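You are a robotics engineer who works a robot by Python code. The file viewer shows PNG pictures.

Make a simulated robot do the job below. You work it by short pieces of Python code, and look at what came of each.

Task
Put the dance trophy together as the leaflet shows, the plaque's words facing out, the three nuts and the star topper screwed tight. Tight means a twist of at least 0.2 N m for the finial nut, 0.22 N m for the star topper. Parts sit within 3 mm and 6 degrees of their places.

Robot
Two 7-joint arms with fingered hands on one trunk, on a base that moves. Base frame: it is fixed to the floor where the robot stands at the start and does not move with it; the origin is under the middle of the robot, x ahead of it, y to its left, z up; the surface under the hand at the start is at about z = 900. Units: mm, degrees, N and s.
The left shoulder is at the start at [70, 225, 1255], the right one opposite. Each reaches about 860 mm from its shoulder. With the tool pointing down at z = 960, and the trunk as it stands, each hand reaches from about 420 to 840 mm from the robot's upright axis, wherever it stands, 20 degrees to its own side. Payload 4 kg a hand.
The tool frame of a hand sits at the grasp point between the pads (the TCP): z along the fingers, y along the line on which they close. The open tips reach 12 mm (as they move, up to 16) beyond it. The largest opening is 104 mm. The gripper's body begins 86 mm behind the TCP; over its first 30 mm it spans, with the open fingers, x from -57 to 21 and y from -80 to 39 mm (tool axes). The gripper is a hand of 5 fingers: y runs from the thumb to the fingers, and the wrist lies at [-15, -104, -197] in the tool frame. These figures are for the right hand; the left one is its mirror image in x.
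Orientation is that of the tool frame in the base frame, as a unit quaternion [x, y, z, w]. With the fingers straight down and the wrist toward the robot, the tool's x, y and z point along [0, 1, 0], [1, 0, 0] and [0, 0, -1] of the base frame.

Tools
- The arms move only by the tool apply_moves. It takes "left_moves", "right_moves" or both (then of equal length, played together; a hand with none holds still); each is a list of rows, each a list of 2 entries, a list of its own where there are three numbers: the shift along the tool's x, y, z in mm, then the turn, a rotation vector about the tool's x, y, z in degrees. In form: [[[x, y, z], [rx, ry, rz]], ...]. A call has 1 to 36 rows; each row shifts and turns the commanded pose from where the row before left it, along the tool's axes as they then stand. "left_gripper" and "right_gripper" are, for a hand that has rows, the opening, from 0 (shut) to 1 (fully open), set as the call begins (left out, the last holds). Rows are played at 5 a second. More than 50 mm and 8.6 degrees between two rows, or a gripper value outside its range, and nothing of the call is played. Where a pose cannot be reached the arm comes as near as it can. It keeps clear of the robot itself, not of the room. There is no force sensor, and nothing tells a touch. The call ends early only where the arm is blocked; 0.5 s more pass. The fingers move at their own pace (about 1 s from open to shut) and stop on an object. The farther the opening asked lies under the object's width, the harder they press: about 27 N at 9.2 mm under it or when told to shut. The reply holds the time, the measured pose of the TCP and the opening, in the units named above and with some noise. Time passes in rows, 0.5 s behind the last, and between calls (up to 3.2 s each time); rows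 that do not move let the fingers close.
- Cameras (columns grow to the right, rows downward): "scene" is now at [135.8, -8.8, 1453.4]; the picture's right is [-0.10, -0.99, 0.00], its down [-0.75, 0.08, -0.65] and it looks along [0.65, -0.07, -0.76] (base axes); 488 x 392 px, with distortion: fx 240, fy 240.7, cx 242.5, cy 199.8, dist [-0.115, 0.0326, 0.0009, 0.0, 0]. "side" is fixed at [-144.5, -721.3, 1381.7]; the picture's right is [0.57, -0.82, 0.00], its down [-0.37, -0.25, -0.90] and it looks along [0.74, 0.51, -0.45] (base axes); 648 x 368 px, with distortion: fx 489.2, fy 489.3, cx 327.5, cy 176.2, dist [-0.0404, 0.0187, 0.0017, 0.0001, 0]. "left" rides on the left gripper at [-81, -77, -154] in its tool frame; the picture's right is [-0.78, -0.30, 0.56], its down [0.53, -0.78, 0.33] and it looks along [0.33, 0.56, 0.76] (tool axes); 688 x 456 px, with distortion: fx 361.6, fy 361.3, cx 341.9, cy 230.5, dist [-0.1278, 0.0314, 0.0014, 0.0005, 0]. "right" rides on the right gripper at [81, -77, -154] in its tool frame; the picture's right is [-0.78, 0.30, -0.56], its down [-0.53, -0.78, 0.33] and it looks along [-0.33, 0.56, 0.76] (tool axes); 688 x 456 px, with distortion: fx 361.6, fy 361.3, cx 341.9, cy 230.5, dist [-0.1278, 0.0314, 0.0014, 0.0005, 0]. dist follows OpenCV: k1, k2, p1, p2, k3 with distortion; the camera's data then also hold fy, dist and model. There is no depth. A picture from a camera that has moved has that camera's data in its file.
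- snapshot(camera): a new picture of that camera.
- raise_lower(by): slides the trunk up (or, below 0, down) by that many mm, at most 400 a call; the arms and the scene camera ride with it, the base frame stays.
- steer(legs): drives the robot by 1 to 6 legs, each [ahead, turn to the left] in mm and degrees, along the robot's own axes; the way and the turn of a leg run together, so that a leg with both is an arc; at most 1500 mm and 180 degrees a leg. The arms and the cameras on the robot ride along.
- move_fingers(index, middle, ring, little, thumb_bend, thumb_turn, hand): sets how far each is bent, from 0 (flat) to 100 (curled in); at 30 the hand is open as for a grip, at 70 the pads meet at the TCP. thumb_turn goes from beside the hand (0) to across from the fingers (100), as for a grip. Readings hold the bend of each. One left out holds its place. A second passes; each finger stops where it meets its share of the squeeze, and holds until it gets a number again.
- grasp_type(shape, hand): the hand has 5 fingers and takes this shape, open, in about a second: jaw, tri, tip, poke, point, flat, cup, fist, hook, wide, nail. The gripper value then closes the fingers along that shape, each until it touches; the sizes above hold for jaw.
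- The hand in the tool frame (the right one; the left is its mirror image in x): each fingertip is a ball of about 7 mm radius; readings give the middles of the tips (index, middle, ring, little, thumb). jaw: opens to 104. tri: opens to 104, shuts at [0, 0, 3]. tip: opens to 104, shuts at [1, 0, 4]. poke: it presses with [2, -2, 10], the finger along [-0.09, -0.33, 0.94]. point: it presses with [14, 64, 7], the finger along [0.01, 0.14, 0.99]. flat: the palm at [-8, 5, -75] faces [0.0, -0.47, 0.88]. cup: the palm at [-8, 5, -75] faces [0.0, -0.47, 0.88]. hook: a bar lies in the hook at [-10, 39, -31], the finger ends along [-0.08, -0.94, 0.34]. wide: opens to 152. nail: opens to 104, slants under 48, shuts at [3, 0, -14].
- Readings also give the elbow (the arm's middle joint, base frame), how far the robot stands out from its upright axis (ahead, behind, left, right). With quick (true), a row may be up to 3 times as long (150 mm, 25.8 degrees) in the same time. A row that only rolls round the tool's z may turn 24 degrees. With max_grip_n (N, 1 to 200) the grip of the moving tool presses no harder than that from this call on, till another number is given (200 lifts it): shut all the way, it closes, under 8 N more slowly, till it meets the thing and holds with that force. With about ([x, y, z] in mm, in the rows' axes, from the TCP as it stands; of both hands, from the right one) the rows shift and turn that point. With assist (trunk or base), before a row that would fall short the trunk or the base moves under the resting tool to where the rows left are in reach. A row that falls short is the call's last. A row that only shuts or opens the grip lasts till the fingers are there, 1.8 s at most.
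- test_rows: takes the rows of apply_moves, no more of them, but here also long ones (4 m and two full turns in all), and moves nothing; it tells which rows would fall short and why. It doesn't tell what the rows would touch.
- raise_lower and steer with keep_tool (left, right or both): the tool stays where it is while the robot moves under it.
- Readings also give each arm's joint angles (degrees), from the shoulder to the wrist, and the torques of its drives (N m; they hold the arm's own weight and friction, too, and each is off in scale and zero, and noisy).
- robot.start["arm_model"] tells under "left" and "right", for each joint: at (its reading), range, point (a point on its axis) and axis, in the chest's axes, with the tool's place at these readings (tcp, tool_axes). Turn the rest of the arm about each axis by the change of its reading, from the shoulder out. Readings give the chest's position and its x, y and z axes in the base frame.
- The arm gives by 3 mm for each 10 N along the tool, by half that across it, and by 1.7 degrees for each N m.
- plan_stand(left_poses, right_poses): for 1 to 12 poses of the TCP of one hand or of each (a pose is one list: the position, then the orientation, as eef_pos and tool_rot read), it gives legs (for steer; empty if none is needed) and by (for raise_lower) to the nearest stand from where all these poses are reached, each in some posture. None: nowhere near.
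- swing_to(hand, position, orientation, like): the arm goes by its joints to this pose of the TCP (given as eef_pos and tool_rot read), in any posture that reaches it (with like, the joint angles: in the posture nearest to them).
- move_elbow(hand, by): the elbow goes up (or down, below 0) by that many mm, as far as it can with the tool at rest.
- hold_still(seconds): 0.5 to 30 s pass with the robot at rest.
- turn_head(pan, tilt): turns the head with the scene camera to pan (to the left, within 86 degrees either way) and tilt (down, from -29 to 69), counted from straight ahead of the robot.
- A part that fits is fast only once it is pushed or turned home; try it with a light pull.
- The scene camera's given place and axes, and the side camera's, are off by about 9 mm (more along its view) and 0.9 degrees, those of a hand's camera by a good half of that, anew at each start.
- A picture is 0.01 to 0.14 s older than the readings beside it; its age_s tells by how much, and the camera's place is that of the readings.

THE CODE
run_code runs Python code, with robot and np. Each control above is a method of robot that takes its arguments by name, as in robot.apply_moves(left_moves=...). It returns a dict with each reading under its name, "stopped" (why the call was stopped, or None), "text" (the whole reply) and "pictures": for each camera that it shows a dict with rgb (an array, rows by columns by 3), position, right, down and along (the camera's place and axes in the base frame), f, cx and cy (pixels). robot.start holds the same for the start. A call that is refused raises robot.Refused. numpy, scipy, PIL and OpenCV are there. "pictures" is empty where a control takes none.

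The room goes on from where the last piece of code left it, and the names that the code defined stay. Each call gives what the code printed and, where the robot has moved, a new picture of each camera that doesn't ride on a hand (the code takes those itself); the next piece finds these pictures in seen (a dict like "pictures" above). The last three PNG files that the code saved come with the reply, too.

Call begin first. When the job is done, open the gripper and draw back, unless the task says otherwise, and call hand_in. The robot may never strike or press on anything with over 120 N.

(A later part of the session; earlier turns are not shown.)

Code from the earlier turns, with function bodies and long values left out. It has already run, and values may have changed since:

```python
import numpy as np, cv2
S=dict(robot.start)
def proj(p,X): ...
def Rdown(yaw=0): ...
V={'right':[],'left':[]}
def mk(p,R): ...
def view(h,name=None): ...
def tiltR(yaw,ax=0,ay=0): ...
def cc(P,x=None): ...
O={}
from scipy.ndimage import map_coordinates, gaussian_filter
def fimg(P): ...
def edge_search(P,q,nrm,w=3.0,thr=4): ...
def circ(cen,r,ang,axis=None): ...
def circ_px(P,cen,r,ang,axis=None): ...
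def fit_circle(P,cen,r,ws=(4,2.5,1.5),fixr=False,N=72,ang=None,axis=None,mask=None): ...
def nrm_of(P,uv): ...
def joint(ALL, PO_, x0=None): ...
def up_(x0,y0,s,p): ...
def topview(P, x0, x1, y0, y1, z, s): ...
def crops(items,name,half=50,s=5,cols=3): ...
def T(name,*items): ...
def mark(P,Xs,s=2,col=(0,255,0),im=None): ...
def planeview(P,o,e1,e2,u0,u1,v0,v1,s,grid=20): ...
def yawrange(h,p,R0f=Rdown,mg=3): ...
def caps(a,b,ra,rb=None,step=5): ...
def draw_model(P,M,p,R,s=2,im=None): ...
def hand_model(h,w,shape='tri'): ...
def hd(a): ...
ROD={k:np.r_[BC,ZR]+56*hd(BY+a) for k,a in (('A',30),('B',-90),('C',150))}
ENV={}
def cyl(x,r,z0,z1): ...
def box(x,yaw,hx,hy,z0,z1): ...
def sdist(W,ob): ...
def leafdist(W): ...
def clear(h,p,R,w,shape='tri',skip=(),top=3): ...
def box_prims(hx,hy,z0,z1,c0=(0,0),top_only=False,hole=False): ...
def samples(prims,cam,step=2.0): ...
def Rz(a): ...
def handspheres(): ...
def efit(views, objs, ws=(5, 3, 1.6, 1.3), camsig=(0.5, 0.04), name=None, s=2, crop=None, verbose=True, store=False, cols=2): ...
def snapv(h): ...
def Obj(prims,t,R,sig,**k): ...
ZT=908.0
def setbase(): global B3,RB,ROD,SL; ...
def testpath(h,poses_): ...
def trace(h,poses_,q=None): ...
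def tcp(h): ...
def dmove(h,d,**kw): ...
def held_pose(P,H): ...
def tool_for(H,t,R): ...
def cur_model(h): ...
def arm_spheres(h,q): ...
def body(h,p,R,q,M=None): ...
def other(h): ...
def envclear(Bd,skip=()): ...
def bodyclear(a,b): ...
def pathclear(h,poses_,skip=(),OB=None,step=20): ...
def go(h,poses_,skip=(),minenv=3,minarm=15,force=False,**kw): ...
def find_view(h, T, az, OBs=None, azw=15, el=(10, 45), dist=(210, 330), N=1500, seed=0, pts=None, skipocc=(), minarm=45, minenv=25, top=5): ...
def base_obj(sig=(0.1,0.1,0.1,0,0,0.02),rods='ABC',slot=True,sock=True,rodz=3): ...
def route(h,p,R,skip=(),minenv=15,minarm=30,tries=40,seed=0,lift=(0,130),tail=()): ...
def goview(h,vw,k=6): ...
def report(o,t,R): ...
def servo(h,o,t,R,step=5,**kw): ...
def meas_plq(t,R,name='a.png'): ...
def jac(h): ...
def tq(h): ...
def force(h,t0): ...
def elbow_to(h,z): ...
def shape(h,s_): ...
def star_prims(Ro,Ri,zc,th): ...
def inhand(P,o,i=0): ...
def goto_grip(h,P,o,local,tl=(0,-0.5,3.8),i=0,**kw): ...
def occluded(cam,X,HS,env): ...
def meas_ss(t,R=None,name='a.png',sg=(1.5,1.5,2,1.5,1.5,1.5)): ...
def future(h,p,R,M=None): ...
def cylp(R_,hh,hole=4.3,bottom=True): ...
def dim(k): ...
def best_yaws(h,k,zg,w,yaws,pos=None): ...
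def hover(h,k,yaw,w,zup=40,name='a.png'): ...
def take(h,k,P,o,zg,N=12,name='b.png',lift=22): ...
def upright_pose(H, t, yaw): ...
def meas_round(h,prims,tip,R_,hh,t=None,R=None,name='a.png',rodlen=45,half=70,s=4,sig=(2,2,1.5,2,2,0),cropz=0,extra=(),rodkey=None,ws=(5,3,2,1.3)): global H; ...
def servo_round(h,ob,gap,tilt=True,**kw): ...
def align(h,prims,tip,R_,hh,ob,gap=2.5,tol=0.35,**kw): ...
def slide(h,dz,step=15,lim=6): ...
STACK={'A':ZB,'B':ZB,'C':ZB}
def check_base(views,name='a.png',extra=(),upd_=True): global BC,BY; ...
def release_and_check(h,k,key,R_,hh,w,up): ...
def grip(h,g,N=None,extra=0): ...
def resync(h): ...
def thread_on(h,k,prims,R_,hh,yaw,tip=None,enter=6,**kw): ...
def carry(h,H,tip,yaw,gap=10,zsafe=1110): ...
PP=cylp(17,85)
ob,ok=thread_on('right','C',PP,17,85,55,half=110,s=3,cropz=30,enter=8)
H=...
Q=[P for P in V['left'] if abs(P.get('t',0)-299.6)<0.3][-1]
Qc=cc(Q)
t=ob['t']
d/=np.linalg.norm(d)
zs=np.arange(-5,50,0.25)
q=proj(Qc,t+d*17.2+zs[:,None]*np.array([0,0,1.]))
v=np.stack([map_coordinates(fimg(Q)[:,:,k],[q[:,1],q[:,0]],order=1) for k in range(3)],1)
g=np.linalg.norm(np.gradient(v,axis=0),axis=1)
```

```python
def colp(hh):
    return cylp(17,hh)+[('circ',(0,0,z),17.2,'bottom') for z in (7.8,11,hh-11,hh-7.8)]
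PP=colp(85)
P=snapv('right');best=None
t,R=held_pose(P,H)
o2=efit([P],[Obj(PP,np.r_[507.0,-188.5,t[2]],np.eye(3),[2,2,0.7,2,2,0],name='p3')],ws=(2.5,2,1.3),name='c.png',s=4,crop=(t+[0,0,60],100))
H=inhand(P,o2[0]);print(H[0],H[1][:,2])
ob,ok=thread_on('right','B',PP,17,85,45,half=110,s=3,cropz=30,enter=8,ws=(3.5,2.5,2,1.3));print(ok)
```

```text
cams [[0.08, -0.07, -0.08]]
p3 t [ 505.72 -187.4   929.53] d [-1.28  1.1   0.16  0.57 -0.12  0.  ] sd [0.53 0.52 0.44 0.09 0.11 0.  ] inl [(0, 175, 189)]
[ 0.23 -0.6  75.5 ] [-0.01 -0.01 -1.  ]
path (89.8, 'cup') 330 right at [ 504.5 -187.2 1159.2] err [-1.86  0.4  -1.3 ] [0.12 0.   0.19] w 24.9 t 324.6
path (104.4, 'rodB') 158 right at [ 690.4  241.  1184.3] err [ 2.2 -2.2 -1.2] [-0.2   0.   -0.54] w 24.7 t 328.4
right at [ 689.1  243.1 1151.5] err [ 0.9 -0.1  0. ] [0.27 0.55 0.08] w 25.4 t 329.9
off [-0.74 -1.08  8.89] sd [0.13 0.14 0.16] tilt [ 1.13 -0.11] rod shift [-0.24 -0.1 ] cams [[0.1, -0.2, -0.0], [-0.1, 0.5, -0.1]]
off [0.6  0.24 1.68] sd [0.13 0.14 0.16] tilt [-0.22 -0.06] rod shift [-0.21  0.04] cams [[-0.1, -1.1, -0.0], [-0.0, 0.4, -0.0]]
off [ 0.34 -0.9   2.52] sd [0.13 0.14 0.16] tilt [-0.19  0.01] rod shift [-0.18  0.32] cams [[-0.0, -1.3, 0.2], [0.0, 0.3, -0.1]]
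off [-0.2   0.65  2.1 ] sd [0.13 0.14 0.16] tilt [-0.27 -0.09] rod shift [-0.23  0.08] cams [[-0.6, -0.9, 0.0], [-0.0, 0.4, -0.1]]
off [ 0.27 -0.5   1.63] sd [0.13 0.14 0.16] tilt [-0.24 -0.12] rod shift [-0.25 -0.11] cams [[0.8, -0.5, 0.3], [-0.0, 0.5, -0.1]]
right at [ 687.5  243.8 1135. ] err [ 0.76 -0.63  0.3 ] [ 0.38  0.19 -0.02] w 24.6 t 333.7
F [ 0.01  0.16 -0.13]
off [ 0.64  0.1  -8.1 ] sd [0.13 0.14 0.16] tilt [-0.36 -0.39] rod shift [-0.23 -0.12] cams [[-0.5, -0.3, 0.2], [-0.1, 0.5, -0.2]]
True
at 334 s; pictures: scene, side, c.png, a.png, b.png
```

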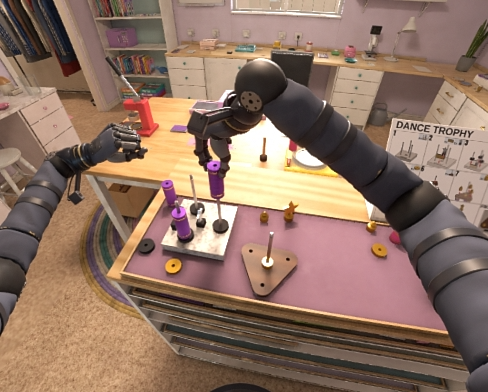

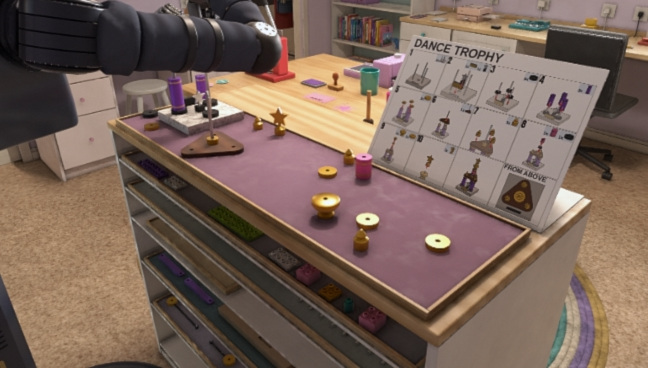

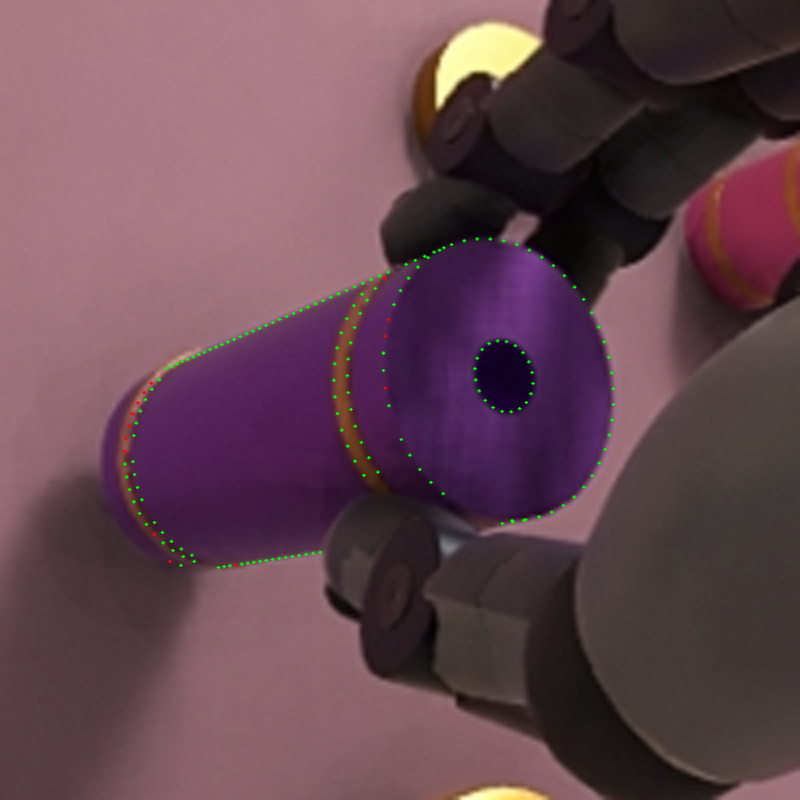

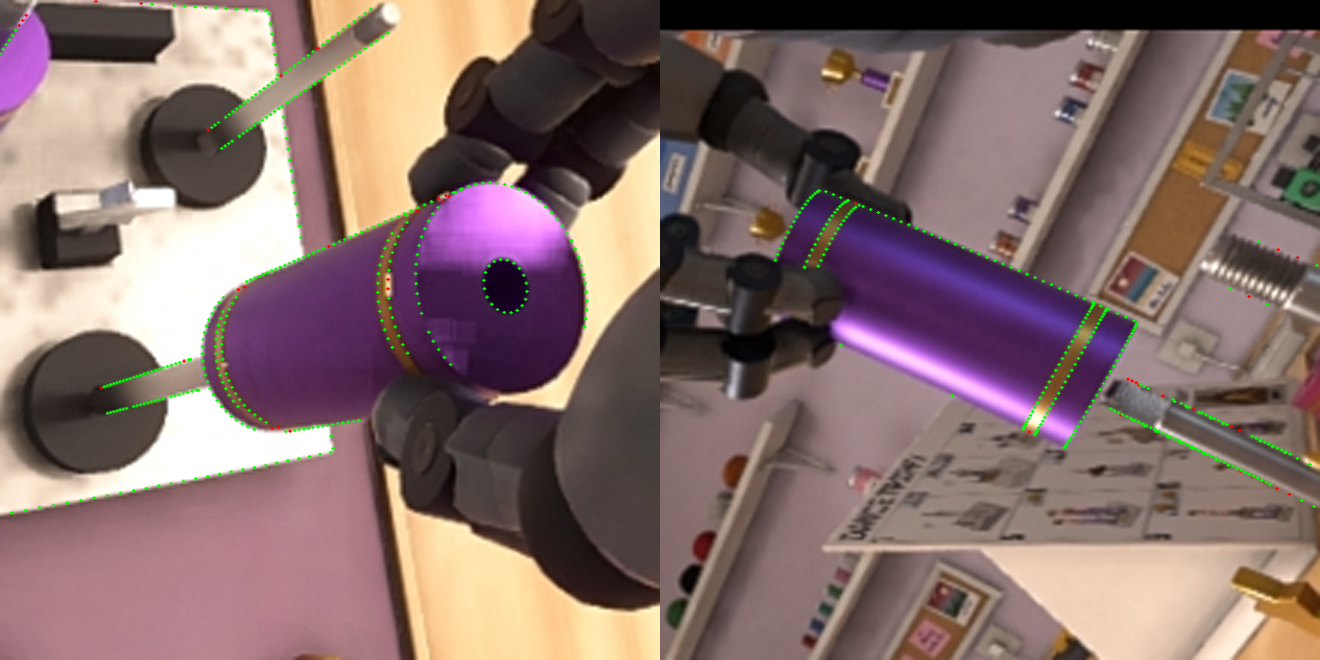

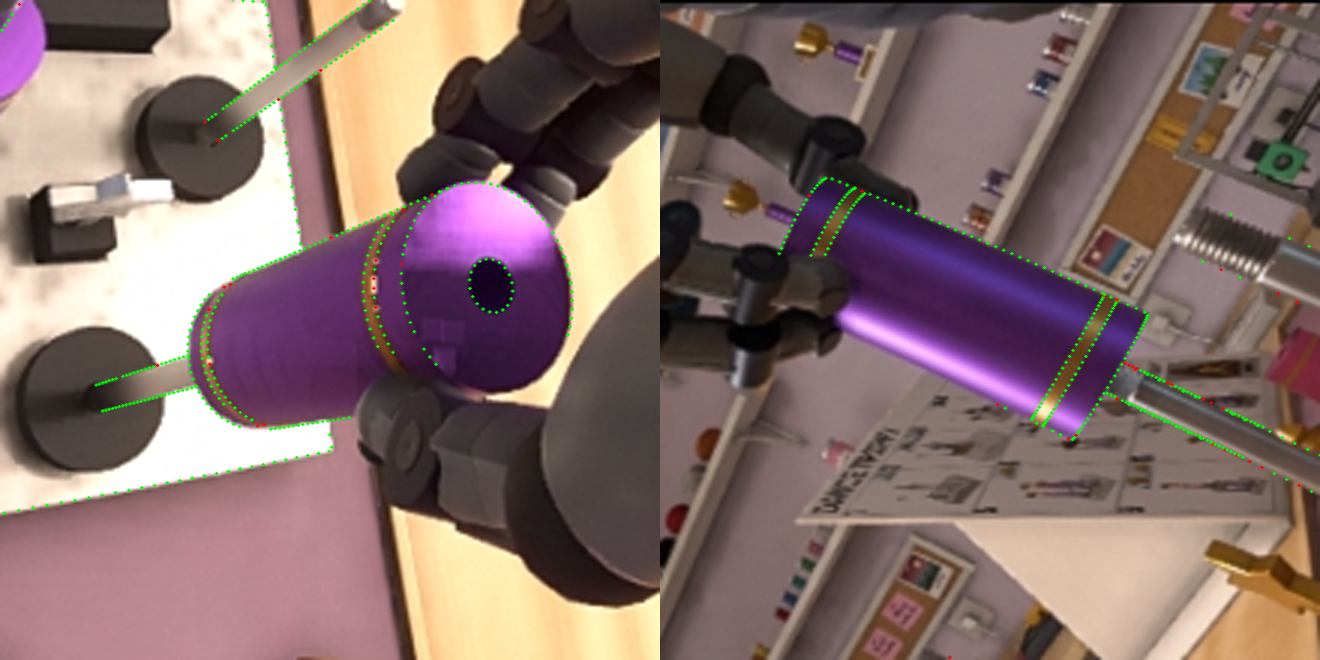

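```python
def align(h,prims,tip,R_,hh,ob,gap=2.5,tol=0.45,**kw):
    servo_round(h,ob,gap,verbose=False)
    for i in range(5):
        ob=meas_round(h,prims,tip,R_,hh,**kw)
        if np.linalg.norm(ob['off'][:2])<tol and ob['off'][2]>0: return ob
        if i<4:
            if np.degrees(np.linalg.norm(ob['R'][:2,2]))>1.3: servo_round(h,ob,gap,verbose=False)
            else: dmove(h,np.r_[-0.6*ob['off'][:2],0.7*(gap-ob['off'][2])],pad=1,verbose=False)
    return ob
if slide('right',ob['t'][2]-STACK['B']-0.5,step=20):
    o=release_and_check('right','B','pB',17,85,46,80)
    resync('right');resync('left')
    go('right',[([640,60,1150],Rdown(45))]);shape('right','fist')
    Ml=hand_model('left',46)
    OBs=[future('left',ROD['A']+[0,0,z],Rdown(-35),Ml) for z in (85,-45,120)]
    vw=find_view('right',ROD['A']+[0,0,10],-85,OBs=OBs,azw=25,el=(3,22),dist=(230,340),pts=[ROD['A']+[0,0,z] for z in (-20,0,20,50)],skipocc=['rodA'],N=2000)
```

```text
F [-0.37 -0.02  0.01] err [ 1.16 -0.63  0.67]
F [ 0.16 -0.23  0.22] err [ 1.56  0.57 -0.16]
F [-0.25  0.06  0.41] err [ 1.66  0.77 -1.5 ]
F [-1.85  0.24 -0.78] err [ 1.46  0.47 -0.33]
F [-1.88  0.26 -1.14] err [-0.44 -0.23 -1.06]
F [-1.24  1.2  -0.77] err [ 1.66 -0.13 -0.2 ]
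right w 46.8 [7.7, 29.8, 4.0] [-9.2, 30.1, 4.3] [0.9, -31.2, 3.6] None
right at [ 688.1  244.9 1101.2] err [1.36 0.47 0.3 ] [ 0.34  0.09 -0.02] w 47.0 t 345.6
base shift [-0.31 -0.35 -0.01] sd [0.39 0.34 0.06]
pB d [ 0.11  0.55 -1.47 -0.    0.  ]
path (30.2, 'rodB') 151 right at [ 639.8   60.6 1148.3] err [-0.2  0.6 -1.7] [-0.11  0.04 -0.03] w 47.0 t 347.6
[ 831.46  219.96 1015.79] {'D': 236, 'az': -86, 'el': 14, 'env': 64, 'arm': 68, 'mg': 28, 'occ': np.float64(0.0), 'ang': 61}
[750.21 194.75 991.69] {'D': 235, 'az': -86, 'el': 18, 'env': 47, 'arm': 68, 'mg': 37, 'occ': np.float64(0.0), 'ang': 65}
[ 742.42  212.45 1016.64] {'D': 238, 'az': -86, 'el': 21, 'env': 51, 'arm': 47, 'mg': 32, 'occ': np.float64(0.0), 'ang': 66}
[ 842.02  230.47 1044.52] {'D': 238, 'az': -86, 'el': 17, 'env': 61, 'arm': 68, 'mg': 27, 'occ': np.float64(0.0), 'ang': 67}
[ 813.07  205.35 1012.57] {'D': 239, 'az': -89, 'el': 18, 'env': 94, 'arm': 62, 'mg': 31, 'occ': np.float64(0.0), 'ang': 48}
at 349 s; pictures: scene, side, a.png
```

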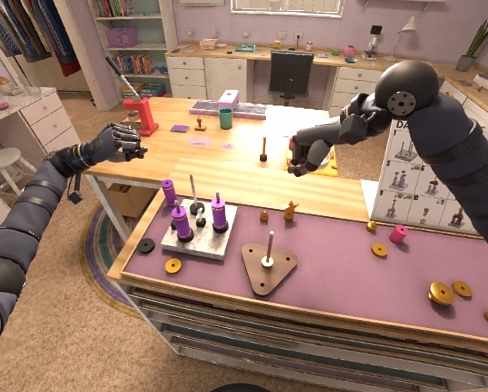

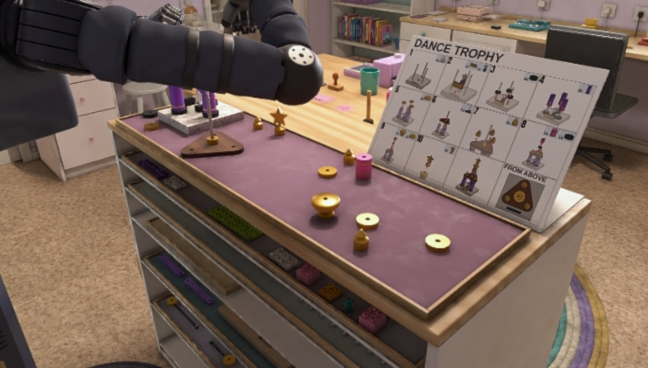

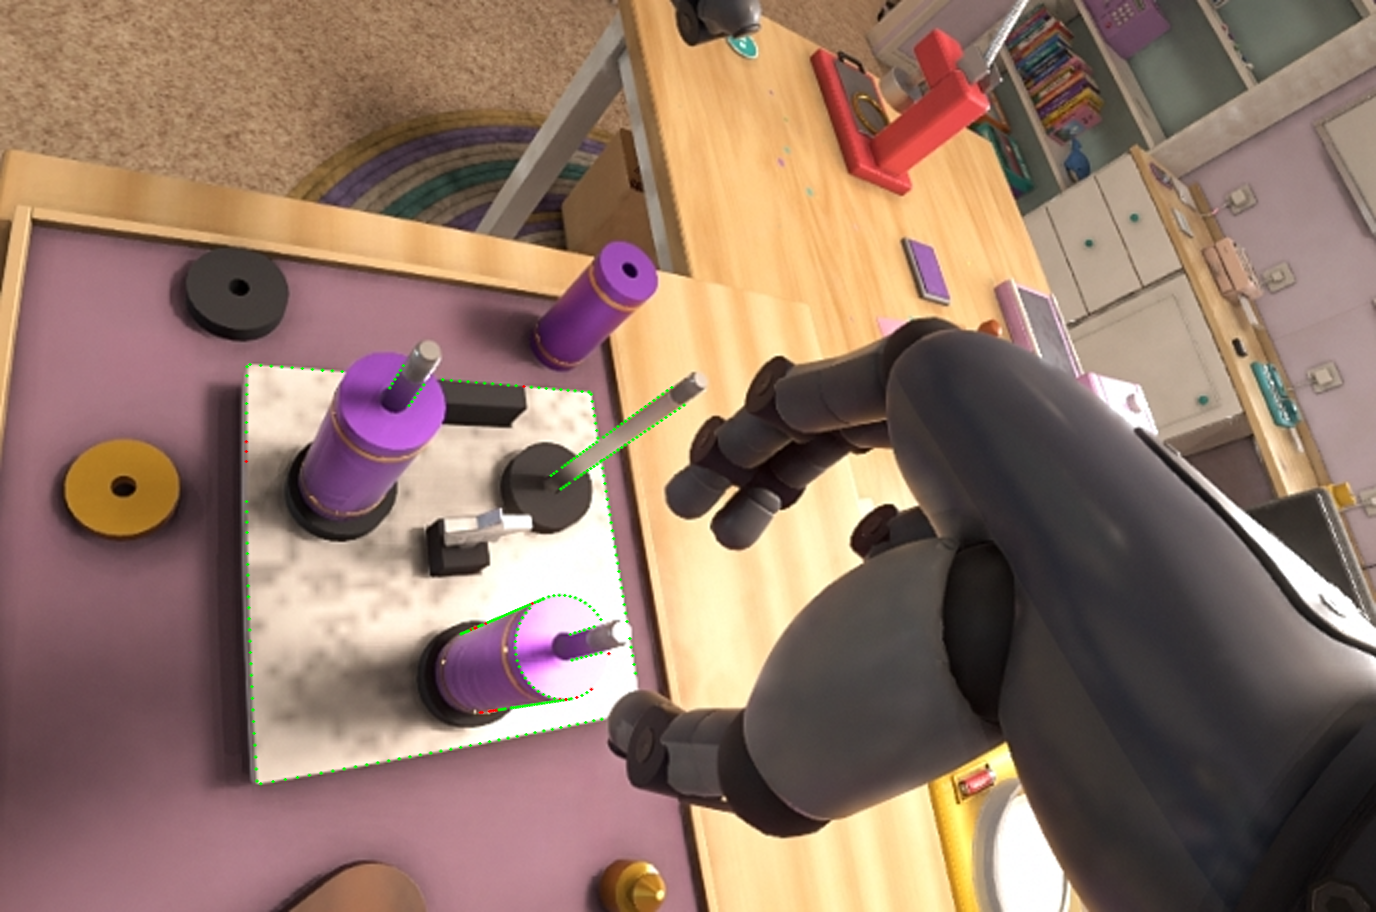

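```python
def hover(h,k,yaw,w,zup=40,name='a.png',prims=None,dims=None):
    R_,hh=dim(k) if dims is None else dims;grip(h,w/104);R=Rdown(yaw);p=np.r_[O[k][:2],ZT+hh+zup]
    rt_=route(h,p+[0,0,max(0,1090-p[2])],R,tail=[(p,R)]);go(h,rt_,pad=1);resync(h);go(h,[(p,R)],pad=1)
    if prims is None: prims=colp(hh) if k[0]=='p' else cylp(R_,hh,bottom=False)
    P=snapv(h);o=efit([P],[Obj(prims,np.r_[O[k][:2],ZT],np.eye(3),[3,3,0.3,0,0,0],self=[k],name=k)],ws=(5,3,2,1.3),name=name,s=3,crop=(np.r_[O[k][:2],ZT+hh],110))
    return P,o[0]
def take(h,k,P,o,zg,N=12,name='b.png',lift=22,prims=None,dims=None,ws=(4,3,2,1.3)):
    R_,hh=dim(k) if dims is None else dims
    if prims is None: prims=colp(hh) if k[0]=='p' else cylp(R_,hh)
    goto_grip(h,P,o,[0,0,zg],tl=(0,0.2,3.8),step=10,pad=1)
    grip(h,0,N);dmove(h,[0,0,lift],step=8,pad=1);ENV.pop(k,None)
    P=snapv(h);t=P['TP']+P['TR']@[0,-0.6,zg+3.8]
    o2=efit([P],[Obj(prims,t,np.eye(3),[2,2,0.7,2,2,0],name=k)],ws=ws,name=name,s=4,crop=(o['t']+[0,0,lift+hh*0.7],100))
    H=inhand(P,o2[0]);print('H',H[0],'axis',H[1][:,2]);return H
goview('right',[vw[4],vw[0],vw[3]])
go('left',[([740,480,1160],Rdown(-40))]);print(S['left_elbow']);elbow_to('left',1220);resync('left');shape('left','tri')
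print(best_yaws('left','p2',71,48,(-60,-40,-20,0)))
P,o=hover('left','p2',-40,48,zup=30,name='c.png')
if abs(o['d'][2])<0.6 and np.linalg.norm(o['d'][:2])<4: H=take('left','p2',P,o,71,N=14)
```

```text
{'D': 239, 'az': -89, 'el': 18, 'env': 94, 'arm': 62, 'mg': 31, 'occ': np.float64(0.0), 'ang': 48}
path (90.6, 'rodB') 217 right at [ 812.6  204.6 1012.1] err [-0.47 -0.75 -0.47] [-0.03  0.1   0.05] w 0.0 t 351.9
path (119.0, 'rodA') 221 left at [ 740.6  479.3 1159.1] err [ 0.6 -0.7 -0.9] [-0.37 -0.3   0.05] w 0.0 t 354.7
[409.7, 680.3, 1232.9]
left elbow [409.7, 680.3, 1232.9] [81.0, 55.4, -58.9, 87.5, 89.8, -76.5, -9.9] [ 0.6 -0.7 -0.9]
[(-60, ('base', 40.5), True, 50), (-40, ('base', 45.5), True, 58), (-20, ('base', 52.1), True, 57), (0, ('plq', 45.9), True, 49)]
left w 47.4 [-8.5, 30.0, 4.0] [8.6, 30.6, 4.1] [-0.4, -31.1, 3.2] None
path (84.6, 'rodA') 152 left at [ 803.6  406.3 1089.4] err [-0.29  2.5  -0.6 ] [-0.15  0.06 -0.1 ] w 47.9 t 359.3
path (22.2, 'p2') 138 left at [ 805.9  402.9 1023.1] err [ 2.01 -0.9   0.1 ] [-0.15  0.06 -0.1 ] w 47.9 t 360.4
cams [[-0.02, -0.04, 0.71]]
p2 t [804.48 405.1  907.75] d [ 0.6   1.3  -0.25  0.    0.    0.  ] sd [0.54 0.52 0.27 0.   0.   0.  ] inl [(0, 182, 204)]
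shift [ -0.57   1.91 -41.41]
left at [804.4 405.8 980.8] err [ 1.08  0.1  -0.79] [-0.15  0.06 -0.1 ] w 47.9 t 362.1
left w 26.9 [-8.8, 20.3, 4.2] [9.7, 19.0, 4.4] [-0.3, -21.8, 3.1] None
  settled w 25.1 [-8.6, 18.1, 4.1] [9.7, 19.0, 4.4] [-1.0, -21.2, 3.0]
left at [ 805.3  404.9 1003.5] err [ 1.98 -0.8  -0.09] [-0.15  0.06 -0.1 ] w 25.1 t 365.3
cams [[-0.07, -0.1, -0.3]]
p2 t [805.48 406.42 929.29] d [ 1.1   1.67  0.59  0.95 -0.33 -0.  ] sd [0.52 0.52 0.44 0.08 0.09 0.  ] inl [(0, 178, 195)]
H [ 2.11 -0.84 73.9 ] axis [-0.02  0.01 -1.  ]
at 365 s; pictures: scene, side, c.png, b.png
```

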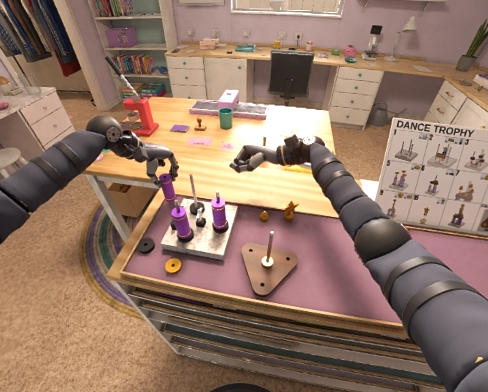

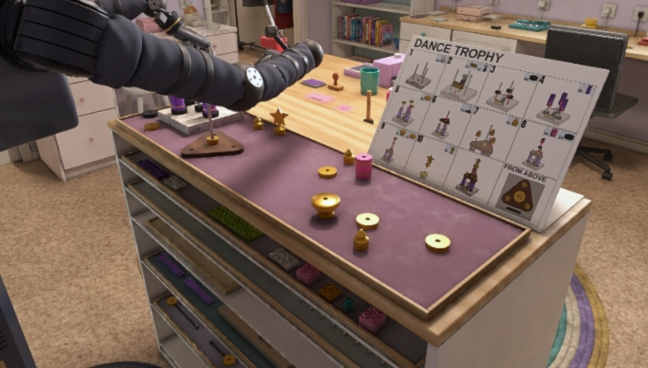

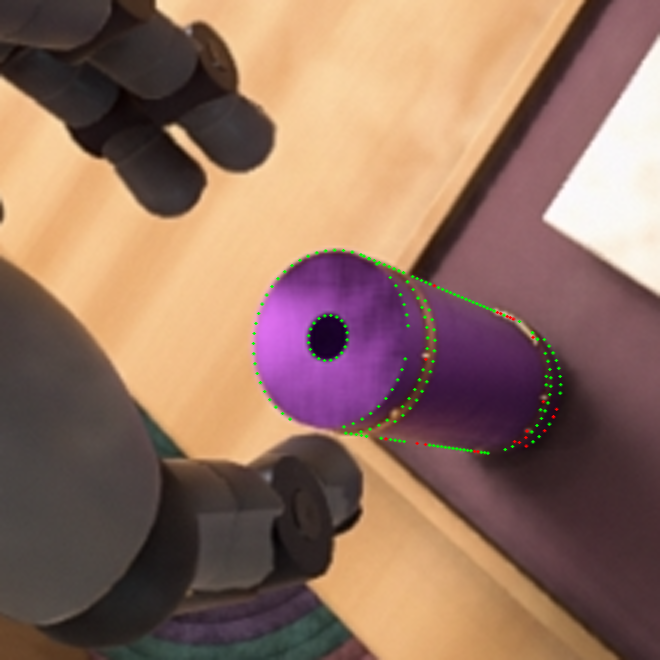

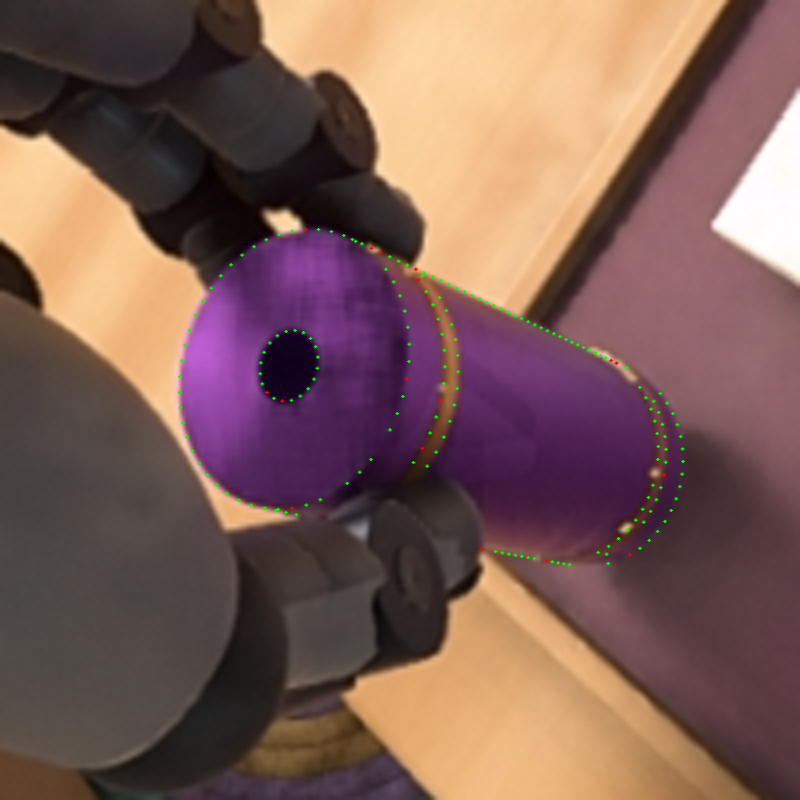

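```python
ob,ok=thread_on('left','A',PP,17,85,-35,half=110,s=3,cropz=30,enter=8,ws=(3.5,2.5,2,1.3));print(ok)
if ok and slide('left',ob['t'][2]-STACK['A']-0.5,step=20):
    o=release_and_check('left','A','pA',17,85,46,80)
```

```text
path (81.0, 'rodA') 142 left at [ 805.7  403.3 1159.8] err [ 0.8  -1.11  0.9 ] [-0.12  0.01 -0.06] w 25.7 t 367.3
path (99.5, 'rodA') 153 left at [ 752.6  314.5 1182.3] err [ 0.44  0.75 -1.6 ] [ 0.04 -0.15 -0.07] w 25.3 t 368.8
left at [ 751.7  312.6 1150.7] err [-0.46 -1.15  0.77] [ 0.04 -0.15 -0.07] w 25.7 t 370.0
off [-0.06 -0.26  8.79] sd [0.12 0.14 0.17] tilt [-0.21  0.14] rod shift [0.05 0.06] cams [[0.7, 0.3, 0.1], [-0.0, -0.1, -0.8]]
off [ 0.09 -0.42  1.69] sd [0.11 0.14 0.16] tilt [ 0.22 -0.17] rod shift [0.07 0.2 ] cams [[-0.1, -0.1, 0.7], [0.0, -0.1, -0.9]]
off [0.41 0.8  2.14] sd [0.12 0.14 0.16] tilt [ 0.2 -0.2] rod shift [0.05 0.14] cams [[0.2, -1.0, 0.7], [-0.1, -0.1, -0.9]]
off [-0.27 -0.09  2.03] sd [0.11 0.14 0.16] tilt [-0.05 -0.21] rod shift [0.01 0.18] cams [[0.8, -0.9, 1.1], [-0.0, -0.0, -1.0]]
left at [ 751.8  313.5 1132.7] err [-0.39 -0.11 -0.51] [0.2  0.05 0.02] w 25.7 t 373.6
F [0.45 0.3  0.02]
off [-0.86  0.46 -8.44] sd [0.11 0.13 0.16] tilt [-0.11 -0.22] rod shift [0.05 0.1 ] cams [[0.4, 0.2, -0.2], [-0.1, 0.0, -0.8]]
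True
F [ 0.04 -0.23  0.24] err [ 0.71  0.19 -1.31]
F [-0.98  0.66  1.29] err [ 0.11  1.19 -0.5 ]
F [-0.61  0.37  0.69] err [ 0.01 -0.71  0.01]
F [-0.51  0.18  0.52] err [-0.29  1.09 -1.48]
F [-1.32  0.15  1.34] err [ 0.31  0.49 -2.07]
F [-1.73  0.81  1.48] err [ 0.21  2.19 -1.16]
left w 46.5 [-9.3, 29.6, 4.7] [8.2, 30.1, 4.1] [-0.4, -30.8, 3.0] None
left at [ 753.5  314.8 1098.6] err [ 1.31  1.19 -1.16] [0.2  0.05 0.02] w 46.6 t 384.9
base shift [-0.1   0.24 -0.11] sd [0.38 0.34 0.06]
pA d [-0.25  0.43  0.62 -0.   -0.  ]
at 385 s; pictures: scene, side, b.png, a.png
```

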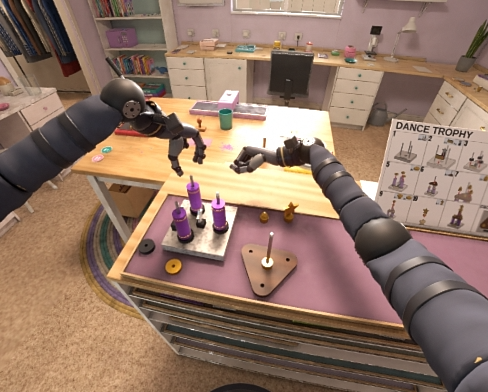

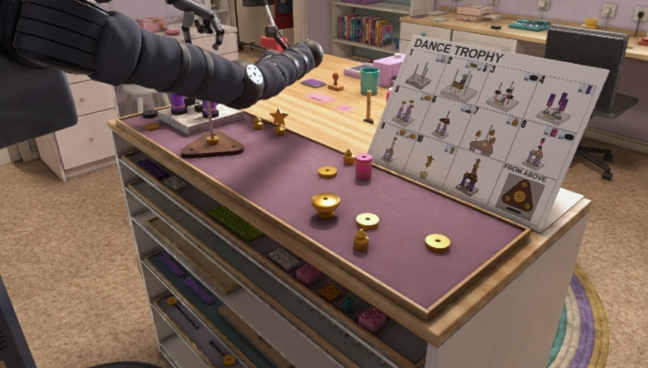

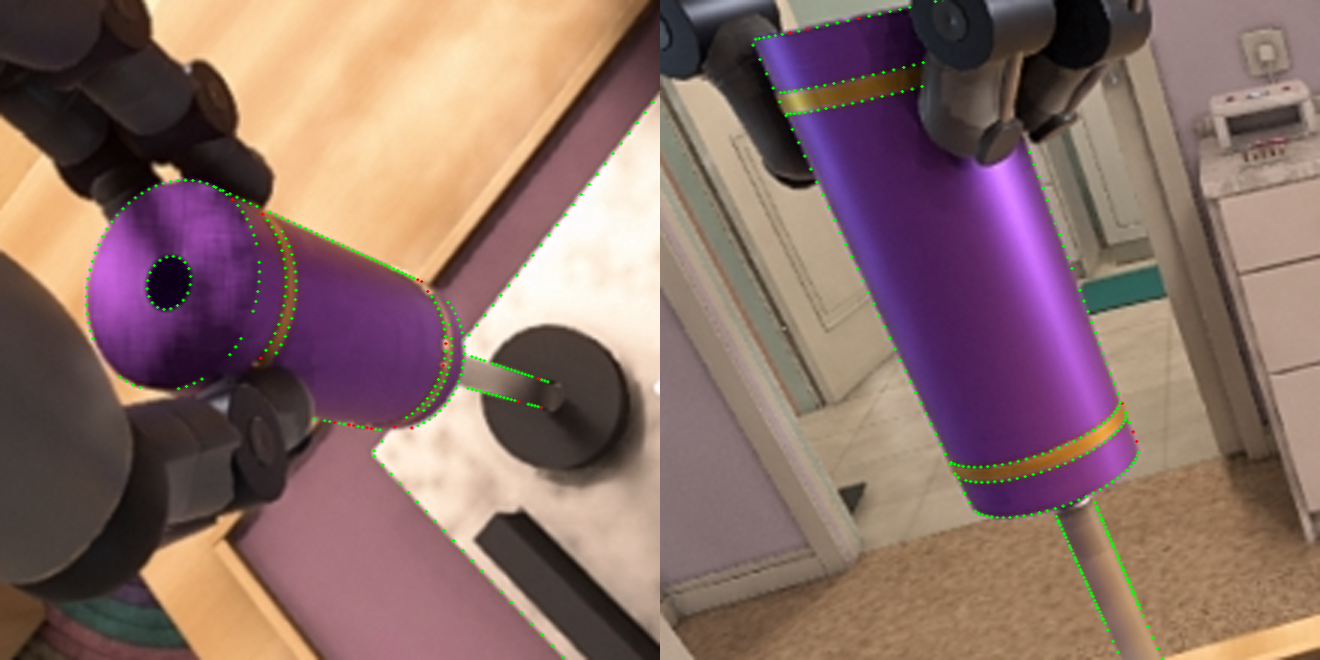

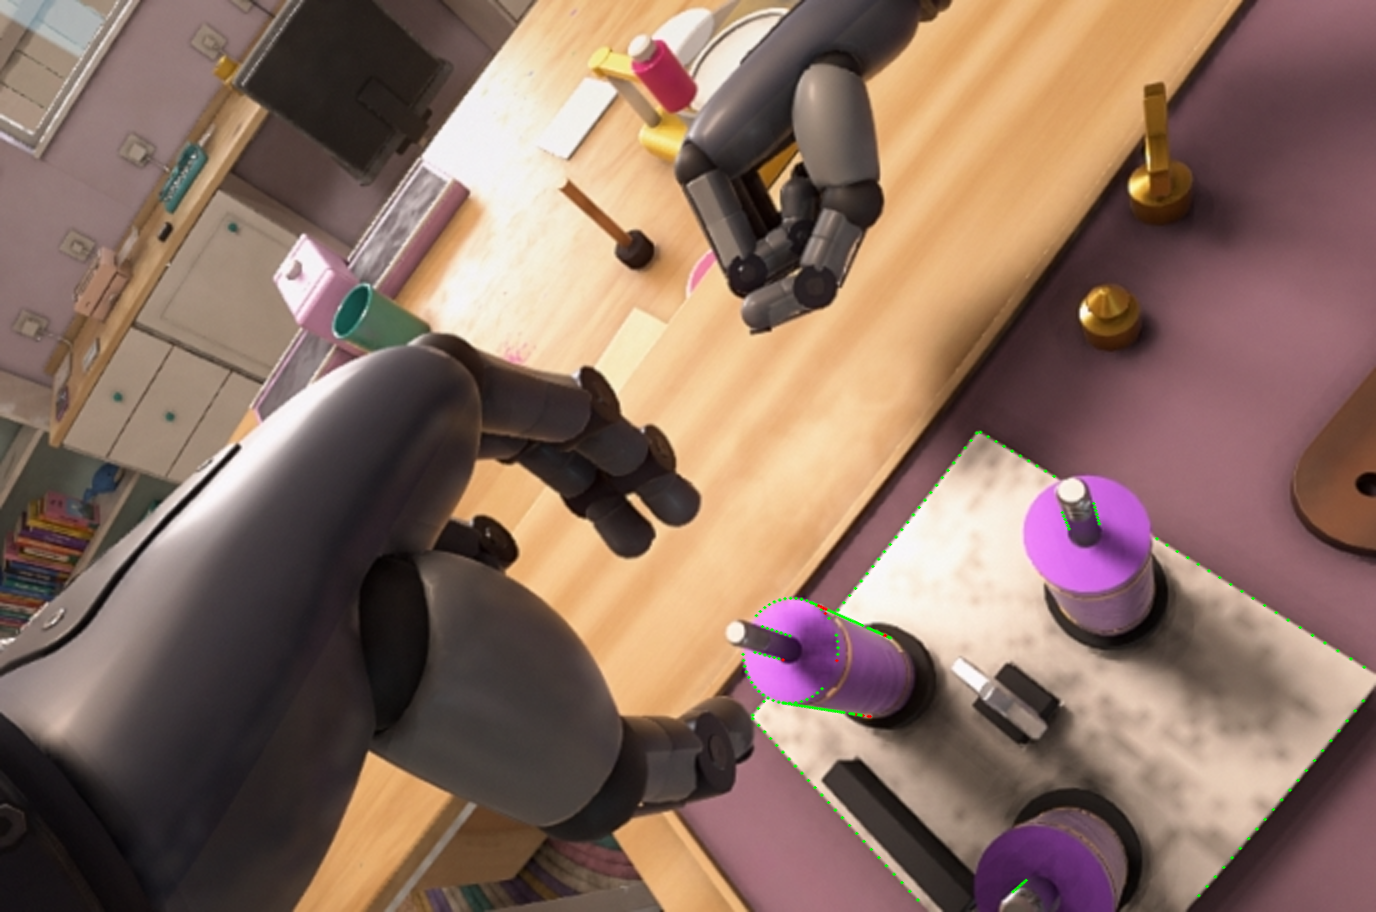

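```python
resync('left')
print(best_yaws('left','gL',7.5,54,(-80,-60,-40,-20,0)))
P,o=hover('left','gL',-65,54,name='c.png')
if abs(o['d'][2])<0.6 and np.linalg.norm(o['d'][:2])<4: H=take('left','gL',P,o,7.3)
```

```text
[(-80, ('pC', 4.8), True, 33), (-60, ('base', -1.3), True, 26), (-40, ('base', -9.2), True, 19), (-20, ('base', -10.2), True, 15), (0, ('base', -8.1), True, 14)]
left w 52.2 [-8.3, 33.8, 3.6] [8.0, 33.9, 3.6] [0.0, -35.0, 3.4] None
path (15.5, 'rodC') 94 left at [ 581.9  356.  1089.1] err [ 2.73 -1.77 -0.9 ] [ 0.16 -0.2   0.43] w 52.8 t 387.4
path (12.4, 'pC') 214 left at [578.6 359.1 957.4] err [-0.57  1.33 -0.6 ] [ 0.14 -0.09 -0.04] w 52.8 t 389.4
cams [[-0.01, -0.03, 0.24]]
gL t [579.46 358.7  907.91] d [ 0.3   0.93 -0.09  0.    0.   -0.  ] sd [0.54 0.52 0.27 0.   0.   0.  ] inl [(0, 89, 90)]
shift [  0.72  -0.27 -39.12]
left at [580.  358.5 918.6] err [ 0.11  1.   -0.28] [-0.25  0.06 -0.4 ] w 52.8 t 390.5
left w 42.0 [-8.8, 26.2, 4.3] [7.6, 26.2, 3.8] [-0.5, -29.7, 2.5] None
  settled w 29.7 [-8.8, 21.0, 3.6] [8.9, 19.1, 4.1] [-0.4, -25.7, 2.8]
left at [579.  357.2 942.6] err [-0.89 -0.3   1.72] [-0.11 -0.02 -0.51] w 28.6 t 393.5
cams [[0.06, -0.03, 0.57]]
gL t [577.02 359.19 929.62] d [-0.96  0.47 -1.12  0.09  1.1   0.  ] sd [0.57 0.52 0.49 0.57 0.39 0.  ] inl [(0, 78, 81)]
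H [-0.72 -1.48 12.78] axis [ 0.02  0.01 -1.  ]
at 394 s; pictures: scene, side, c.png, b.png
```

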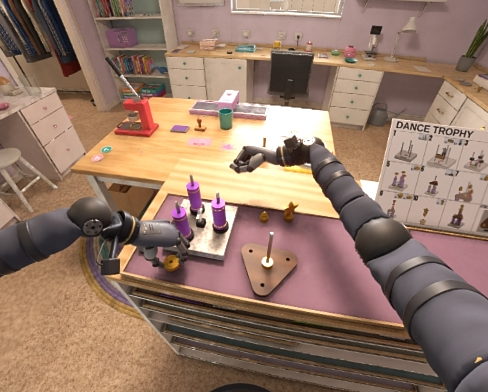

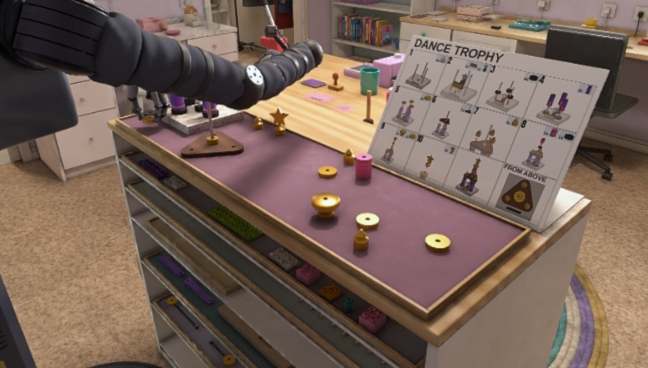

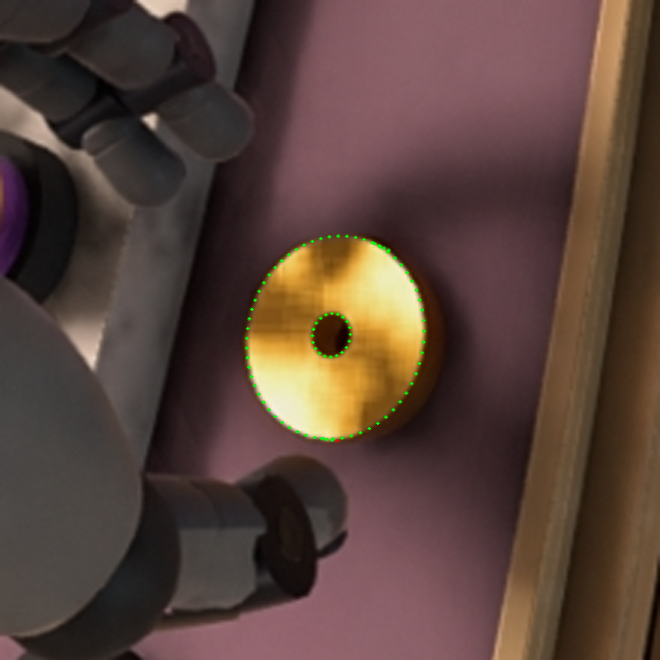

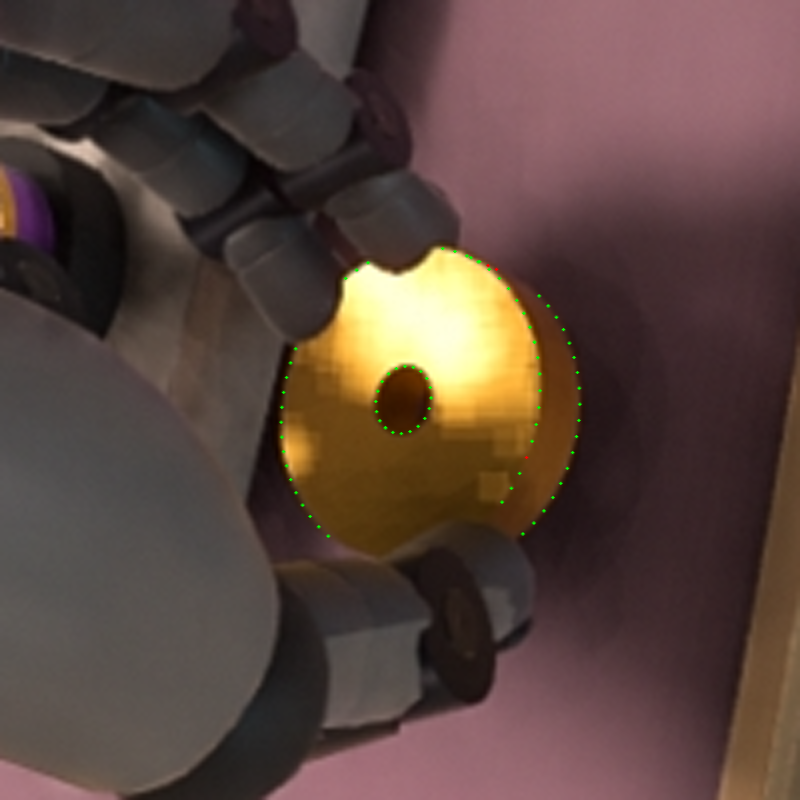

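```python
GP=cylp(20,10)
ob,ok=thread_on('left','A',GP,20,10,-35,rodlen=34,ws=(4,2.5,2,1.3));print(ok,H[0])
if ok and slide('left',ob['t'][2]-STACK['A']-0.7,step=15):
    o=release_and_check('left','A','gA',20,10,52,65)
```

```text
path (14.0, 'pC') 220 left at [ 578.6  359.1 1098. ] err [0.38 0.92 0.22] [-0.04  0.01 -0.13] w 28.0 t 395.5
path (26.8, 'rodC') 106 left at [ 754.8  315.8 1122.4] err [ 1.1   1.51 -0.38] [-0.06 -0.16 -0.08] w 28.0 t 397.6
left at [ 754.9  314.5 1089.3] err [1.2  0.21 0.49] [-0.06 -0.16 -0.08] w 28.0 t 398.7
off [ 0.99 -0.37  8.33] sd [0.14 0.15 0.17] tilt [-0.28  0.55] rod shift [-0.04  0.22] cams [[0.1, -0.8, 0.2], [-0.1, 0.2, -0.9]]
off [ 0.1  -0.52  2.29] sd [0.13 0.15 0.17] tilt [ 0.33 -0.16] rod shift [-0.06  0.3 ] cams [[0.2, -0.8, -0.5], [-0.1, 0.2, -0.7]]
off [-0.77  0.02  1.91] sd [0.13 0.15 0.17] tilt [ 0.36 -0.02] rod shift [-0.05  0.21] cams [[0.4, -0.4, -0.5], [-0.1, 0.2, -0.8]]
off [-0.81  0.06  1.8 ] sd [0.13 0.15 0.17] tilt [ 0.34 -0.05] rod shift [-0.06  0.21] cams [[0.4, -0.3, -0.5], [-0.1, 0.2, -0.8]]
off [ 0.48 -1.    2.69] sd [0.13 0.15 0.17] tilt [ 0.28 -0.02] rod shift [-0.04  0.22] cams [[0.3, -0.9, -0.2], [-0.1, 0.2, -0.8]]
off [-0.12  0.41  1.96] sd [0.13 0.15 0.17] tilt [ 0.39 -0.02] rod shift [-0.05  0.19] cams [[-0.3, -0.2, -0.4], [-0.0, 0.2, -0.8]]
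left at [ 753.9  315.  1074.1] err [ 0.53 -0.41  0.08] [-0.26  0.12  0.03] w 27.9 t 402.8
F [ 1.32 -0.09 -0.83]
off [ 0.66  0.27 -6.4 ] sd [0.13 0.15 0.17] tilt [0.28 0.18] rod shift [-0.06  0.09] cams [[0.2, -0.4, 0.7], [-0.2, 0.3, -0.9]]
True [-0.36 -1.11 12.98]
F [-0.13 -0.28 -0.21] err [-0.07  0.69 -0.12]
F [ 0.15 -0.27 -0.6 ] err [-0.37  0.39  0.78]
F [-0.17 -0.71 -0.51] err [-0.27 -0.91  0.28]
left w 52.0 [-8.6, 31.6, 4.0] [9.3, 33.0, 3.1] [0.2, -33.6, 4.0] None
left at [ 752.8  315.5 1108.5] err [-0.57  0.09 -0.22] [-0.26  0.12  0.03] w 52.0 t 408.7
base shift [-0.03  0.65  0.04] sd [0.38 0.35 0.07]
gA d [-0.24 -0.13  0.24  0.   -0.  ]
at 409 s; pictures: scene, side, b.png, a.png
```

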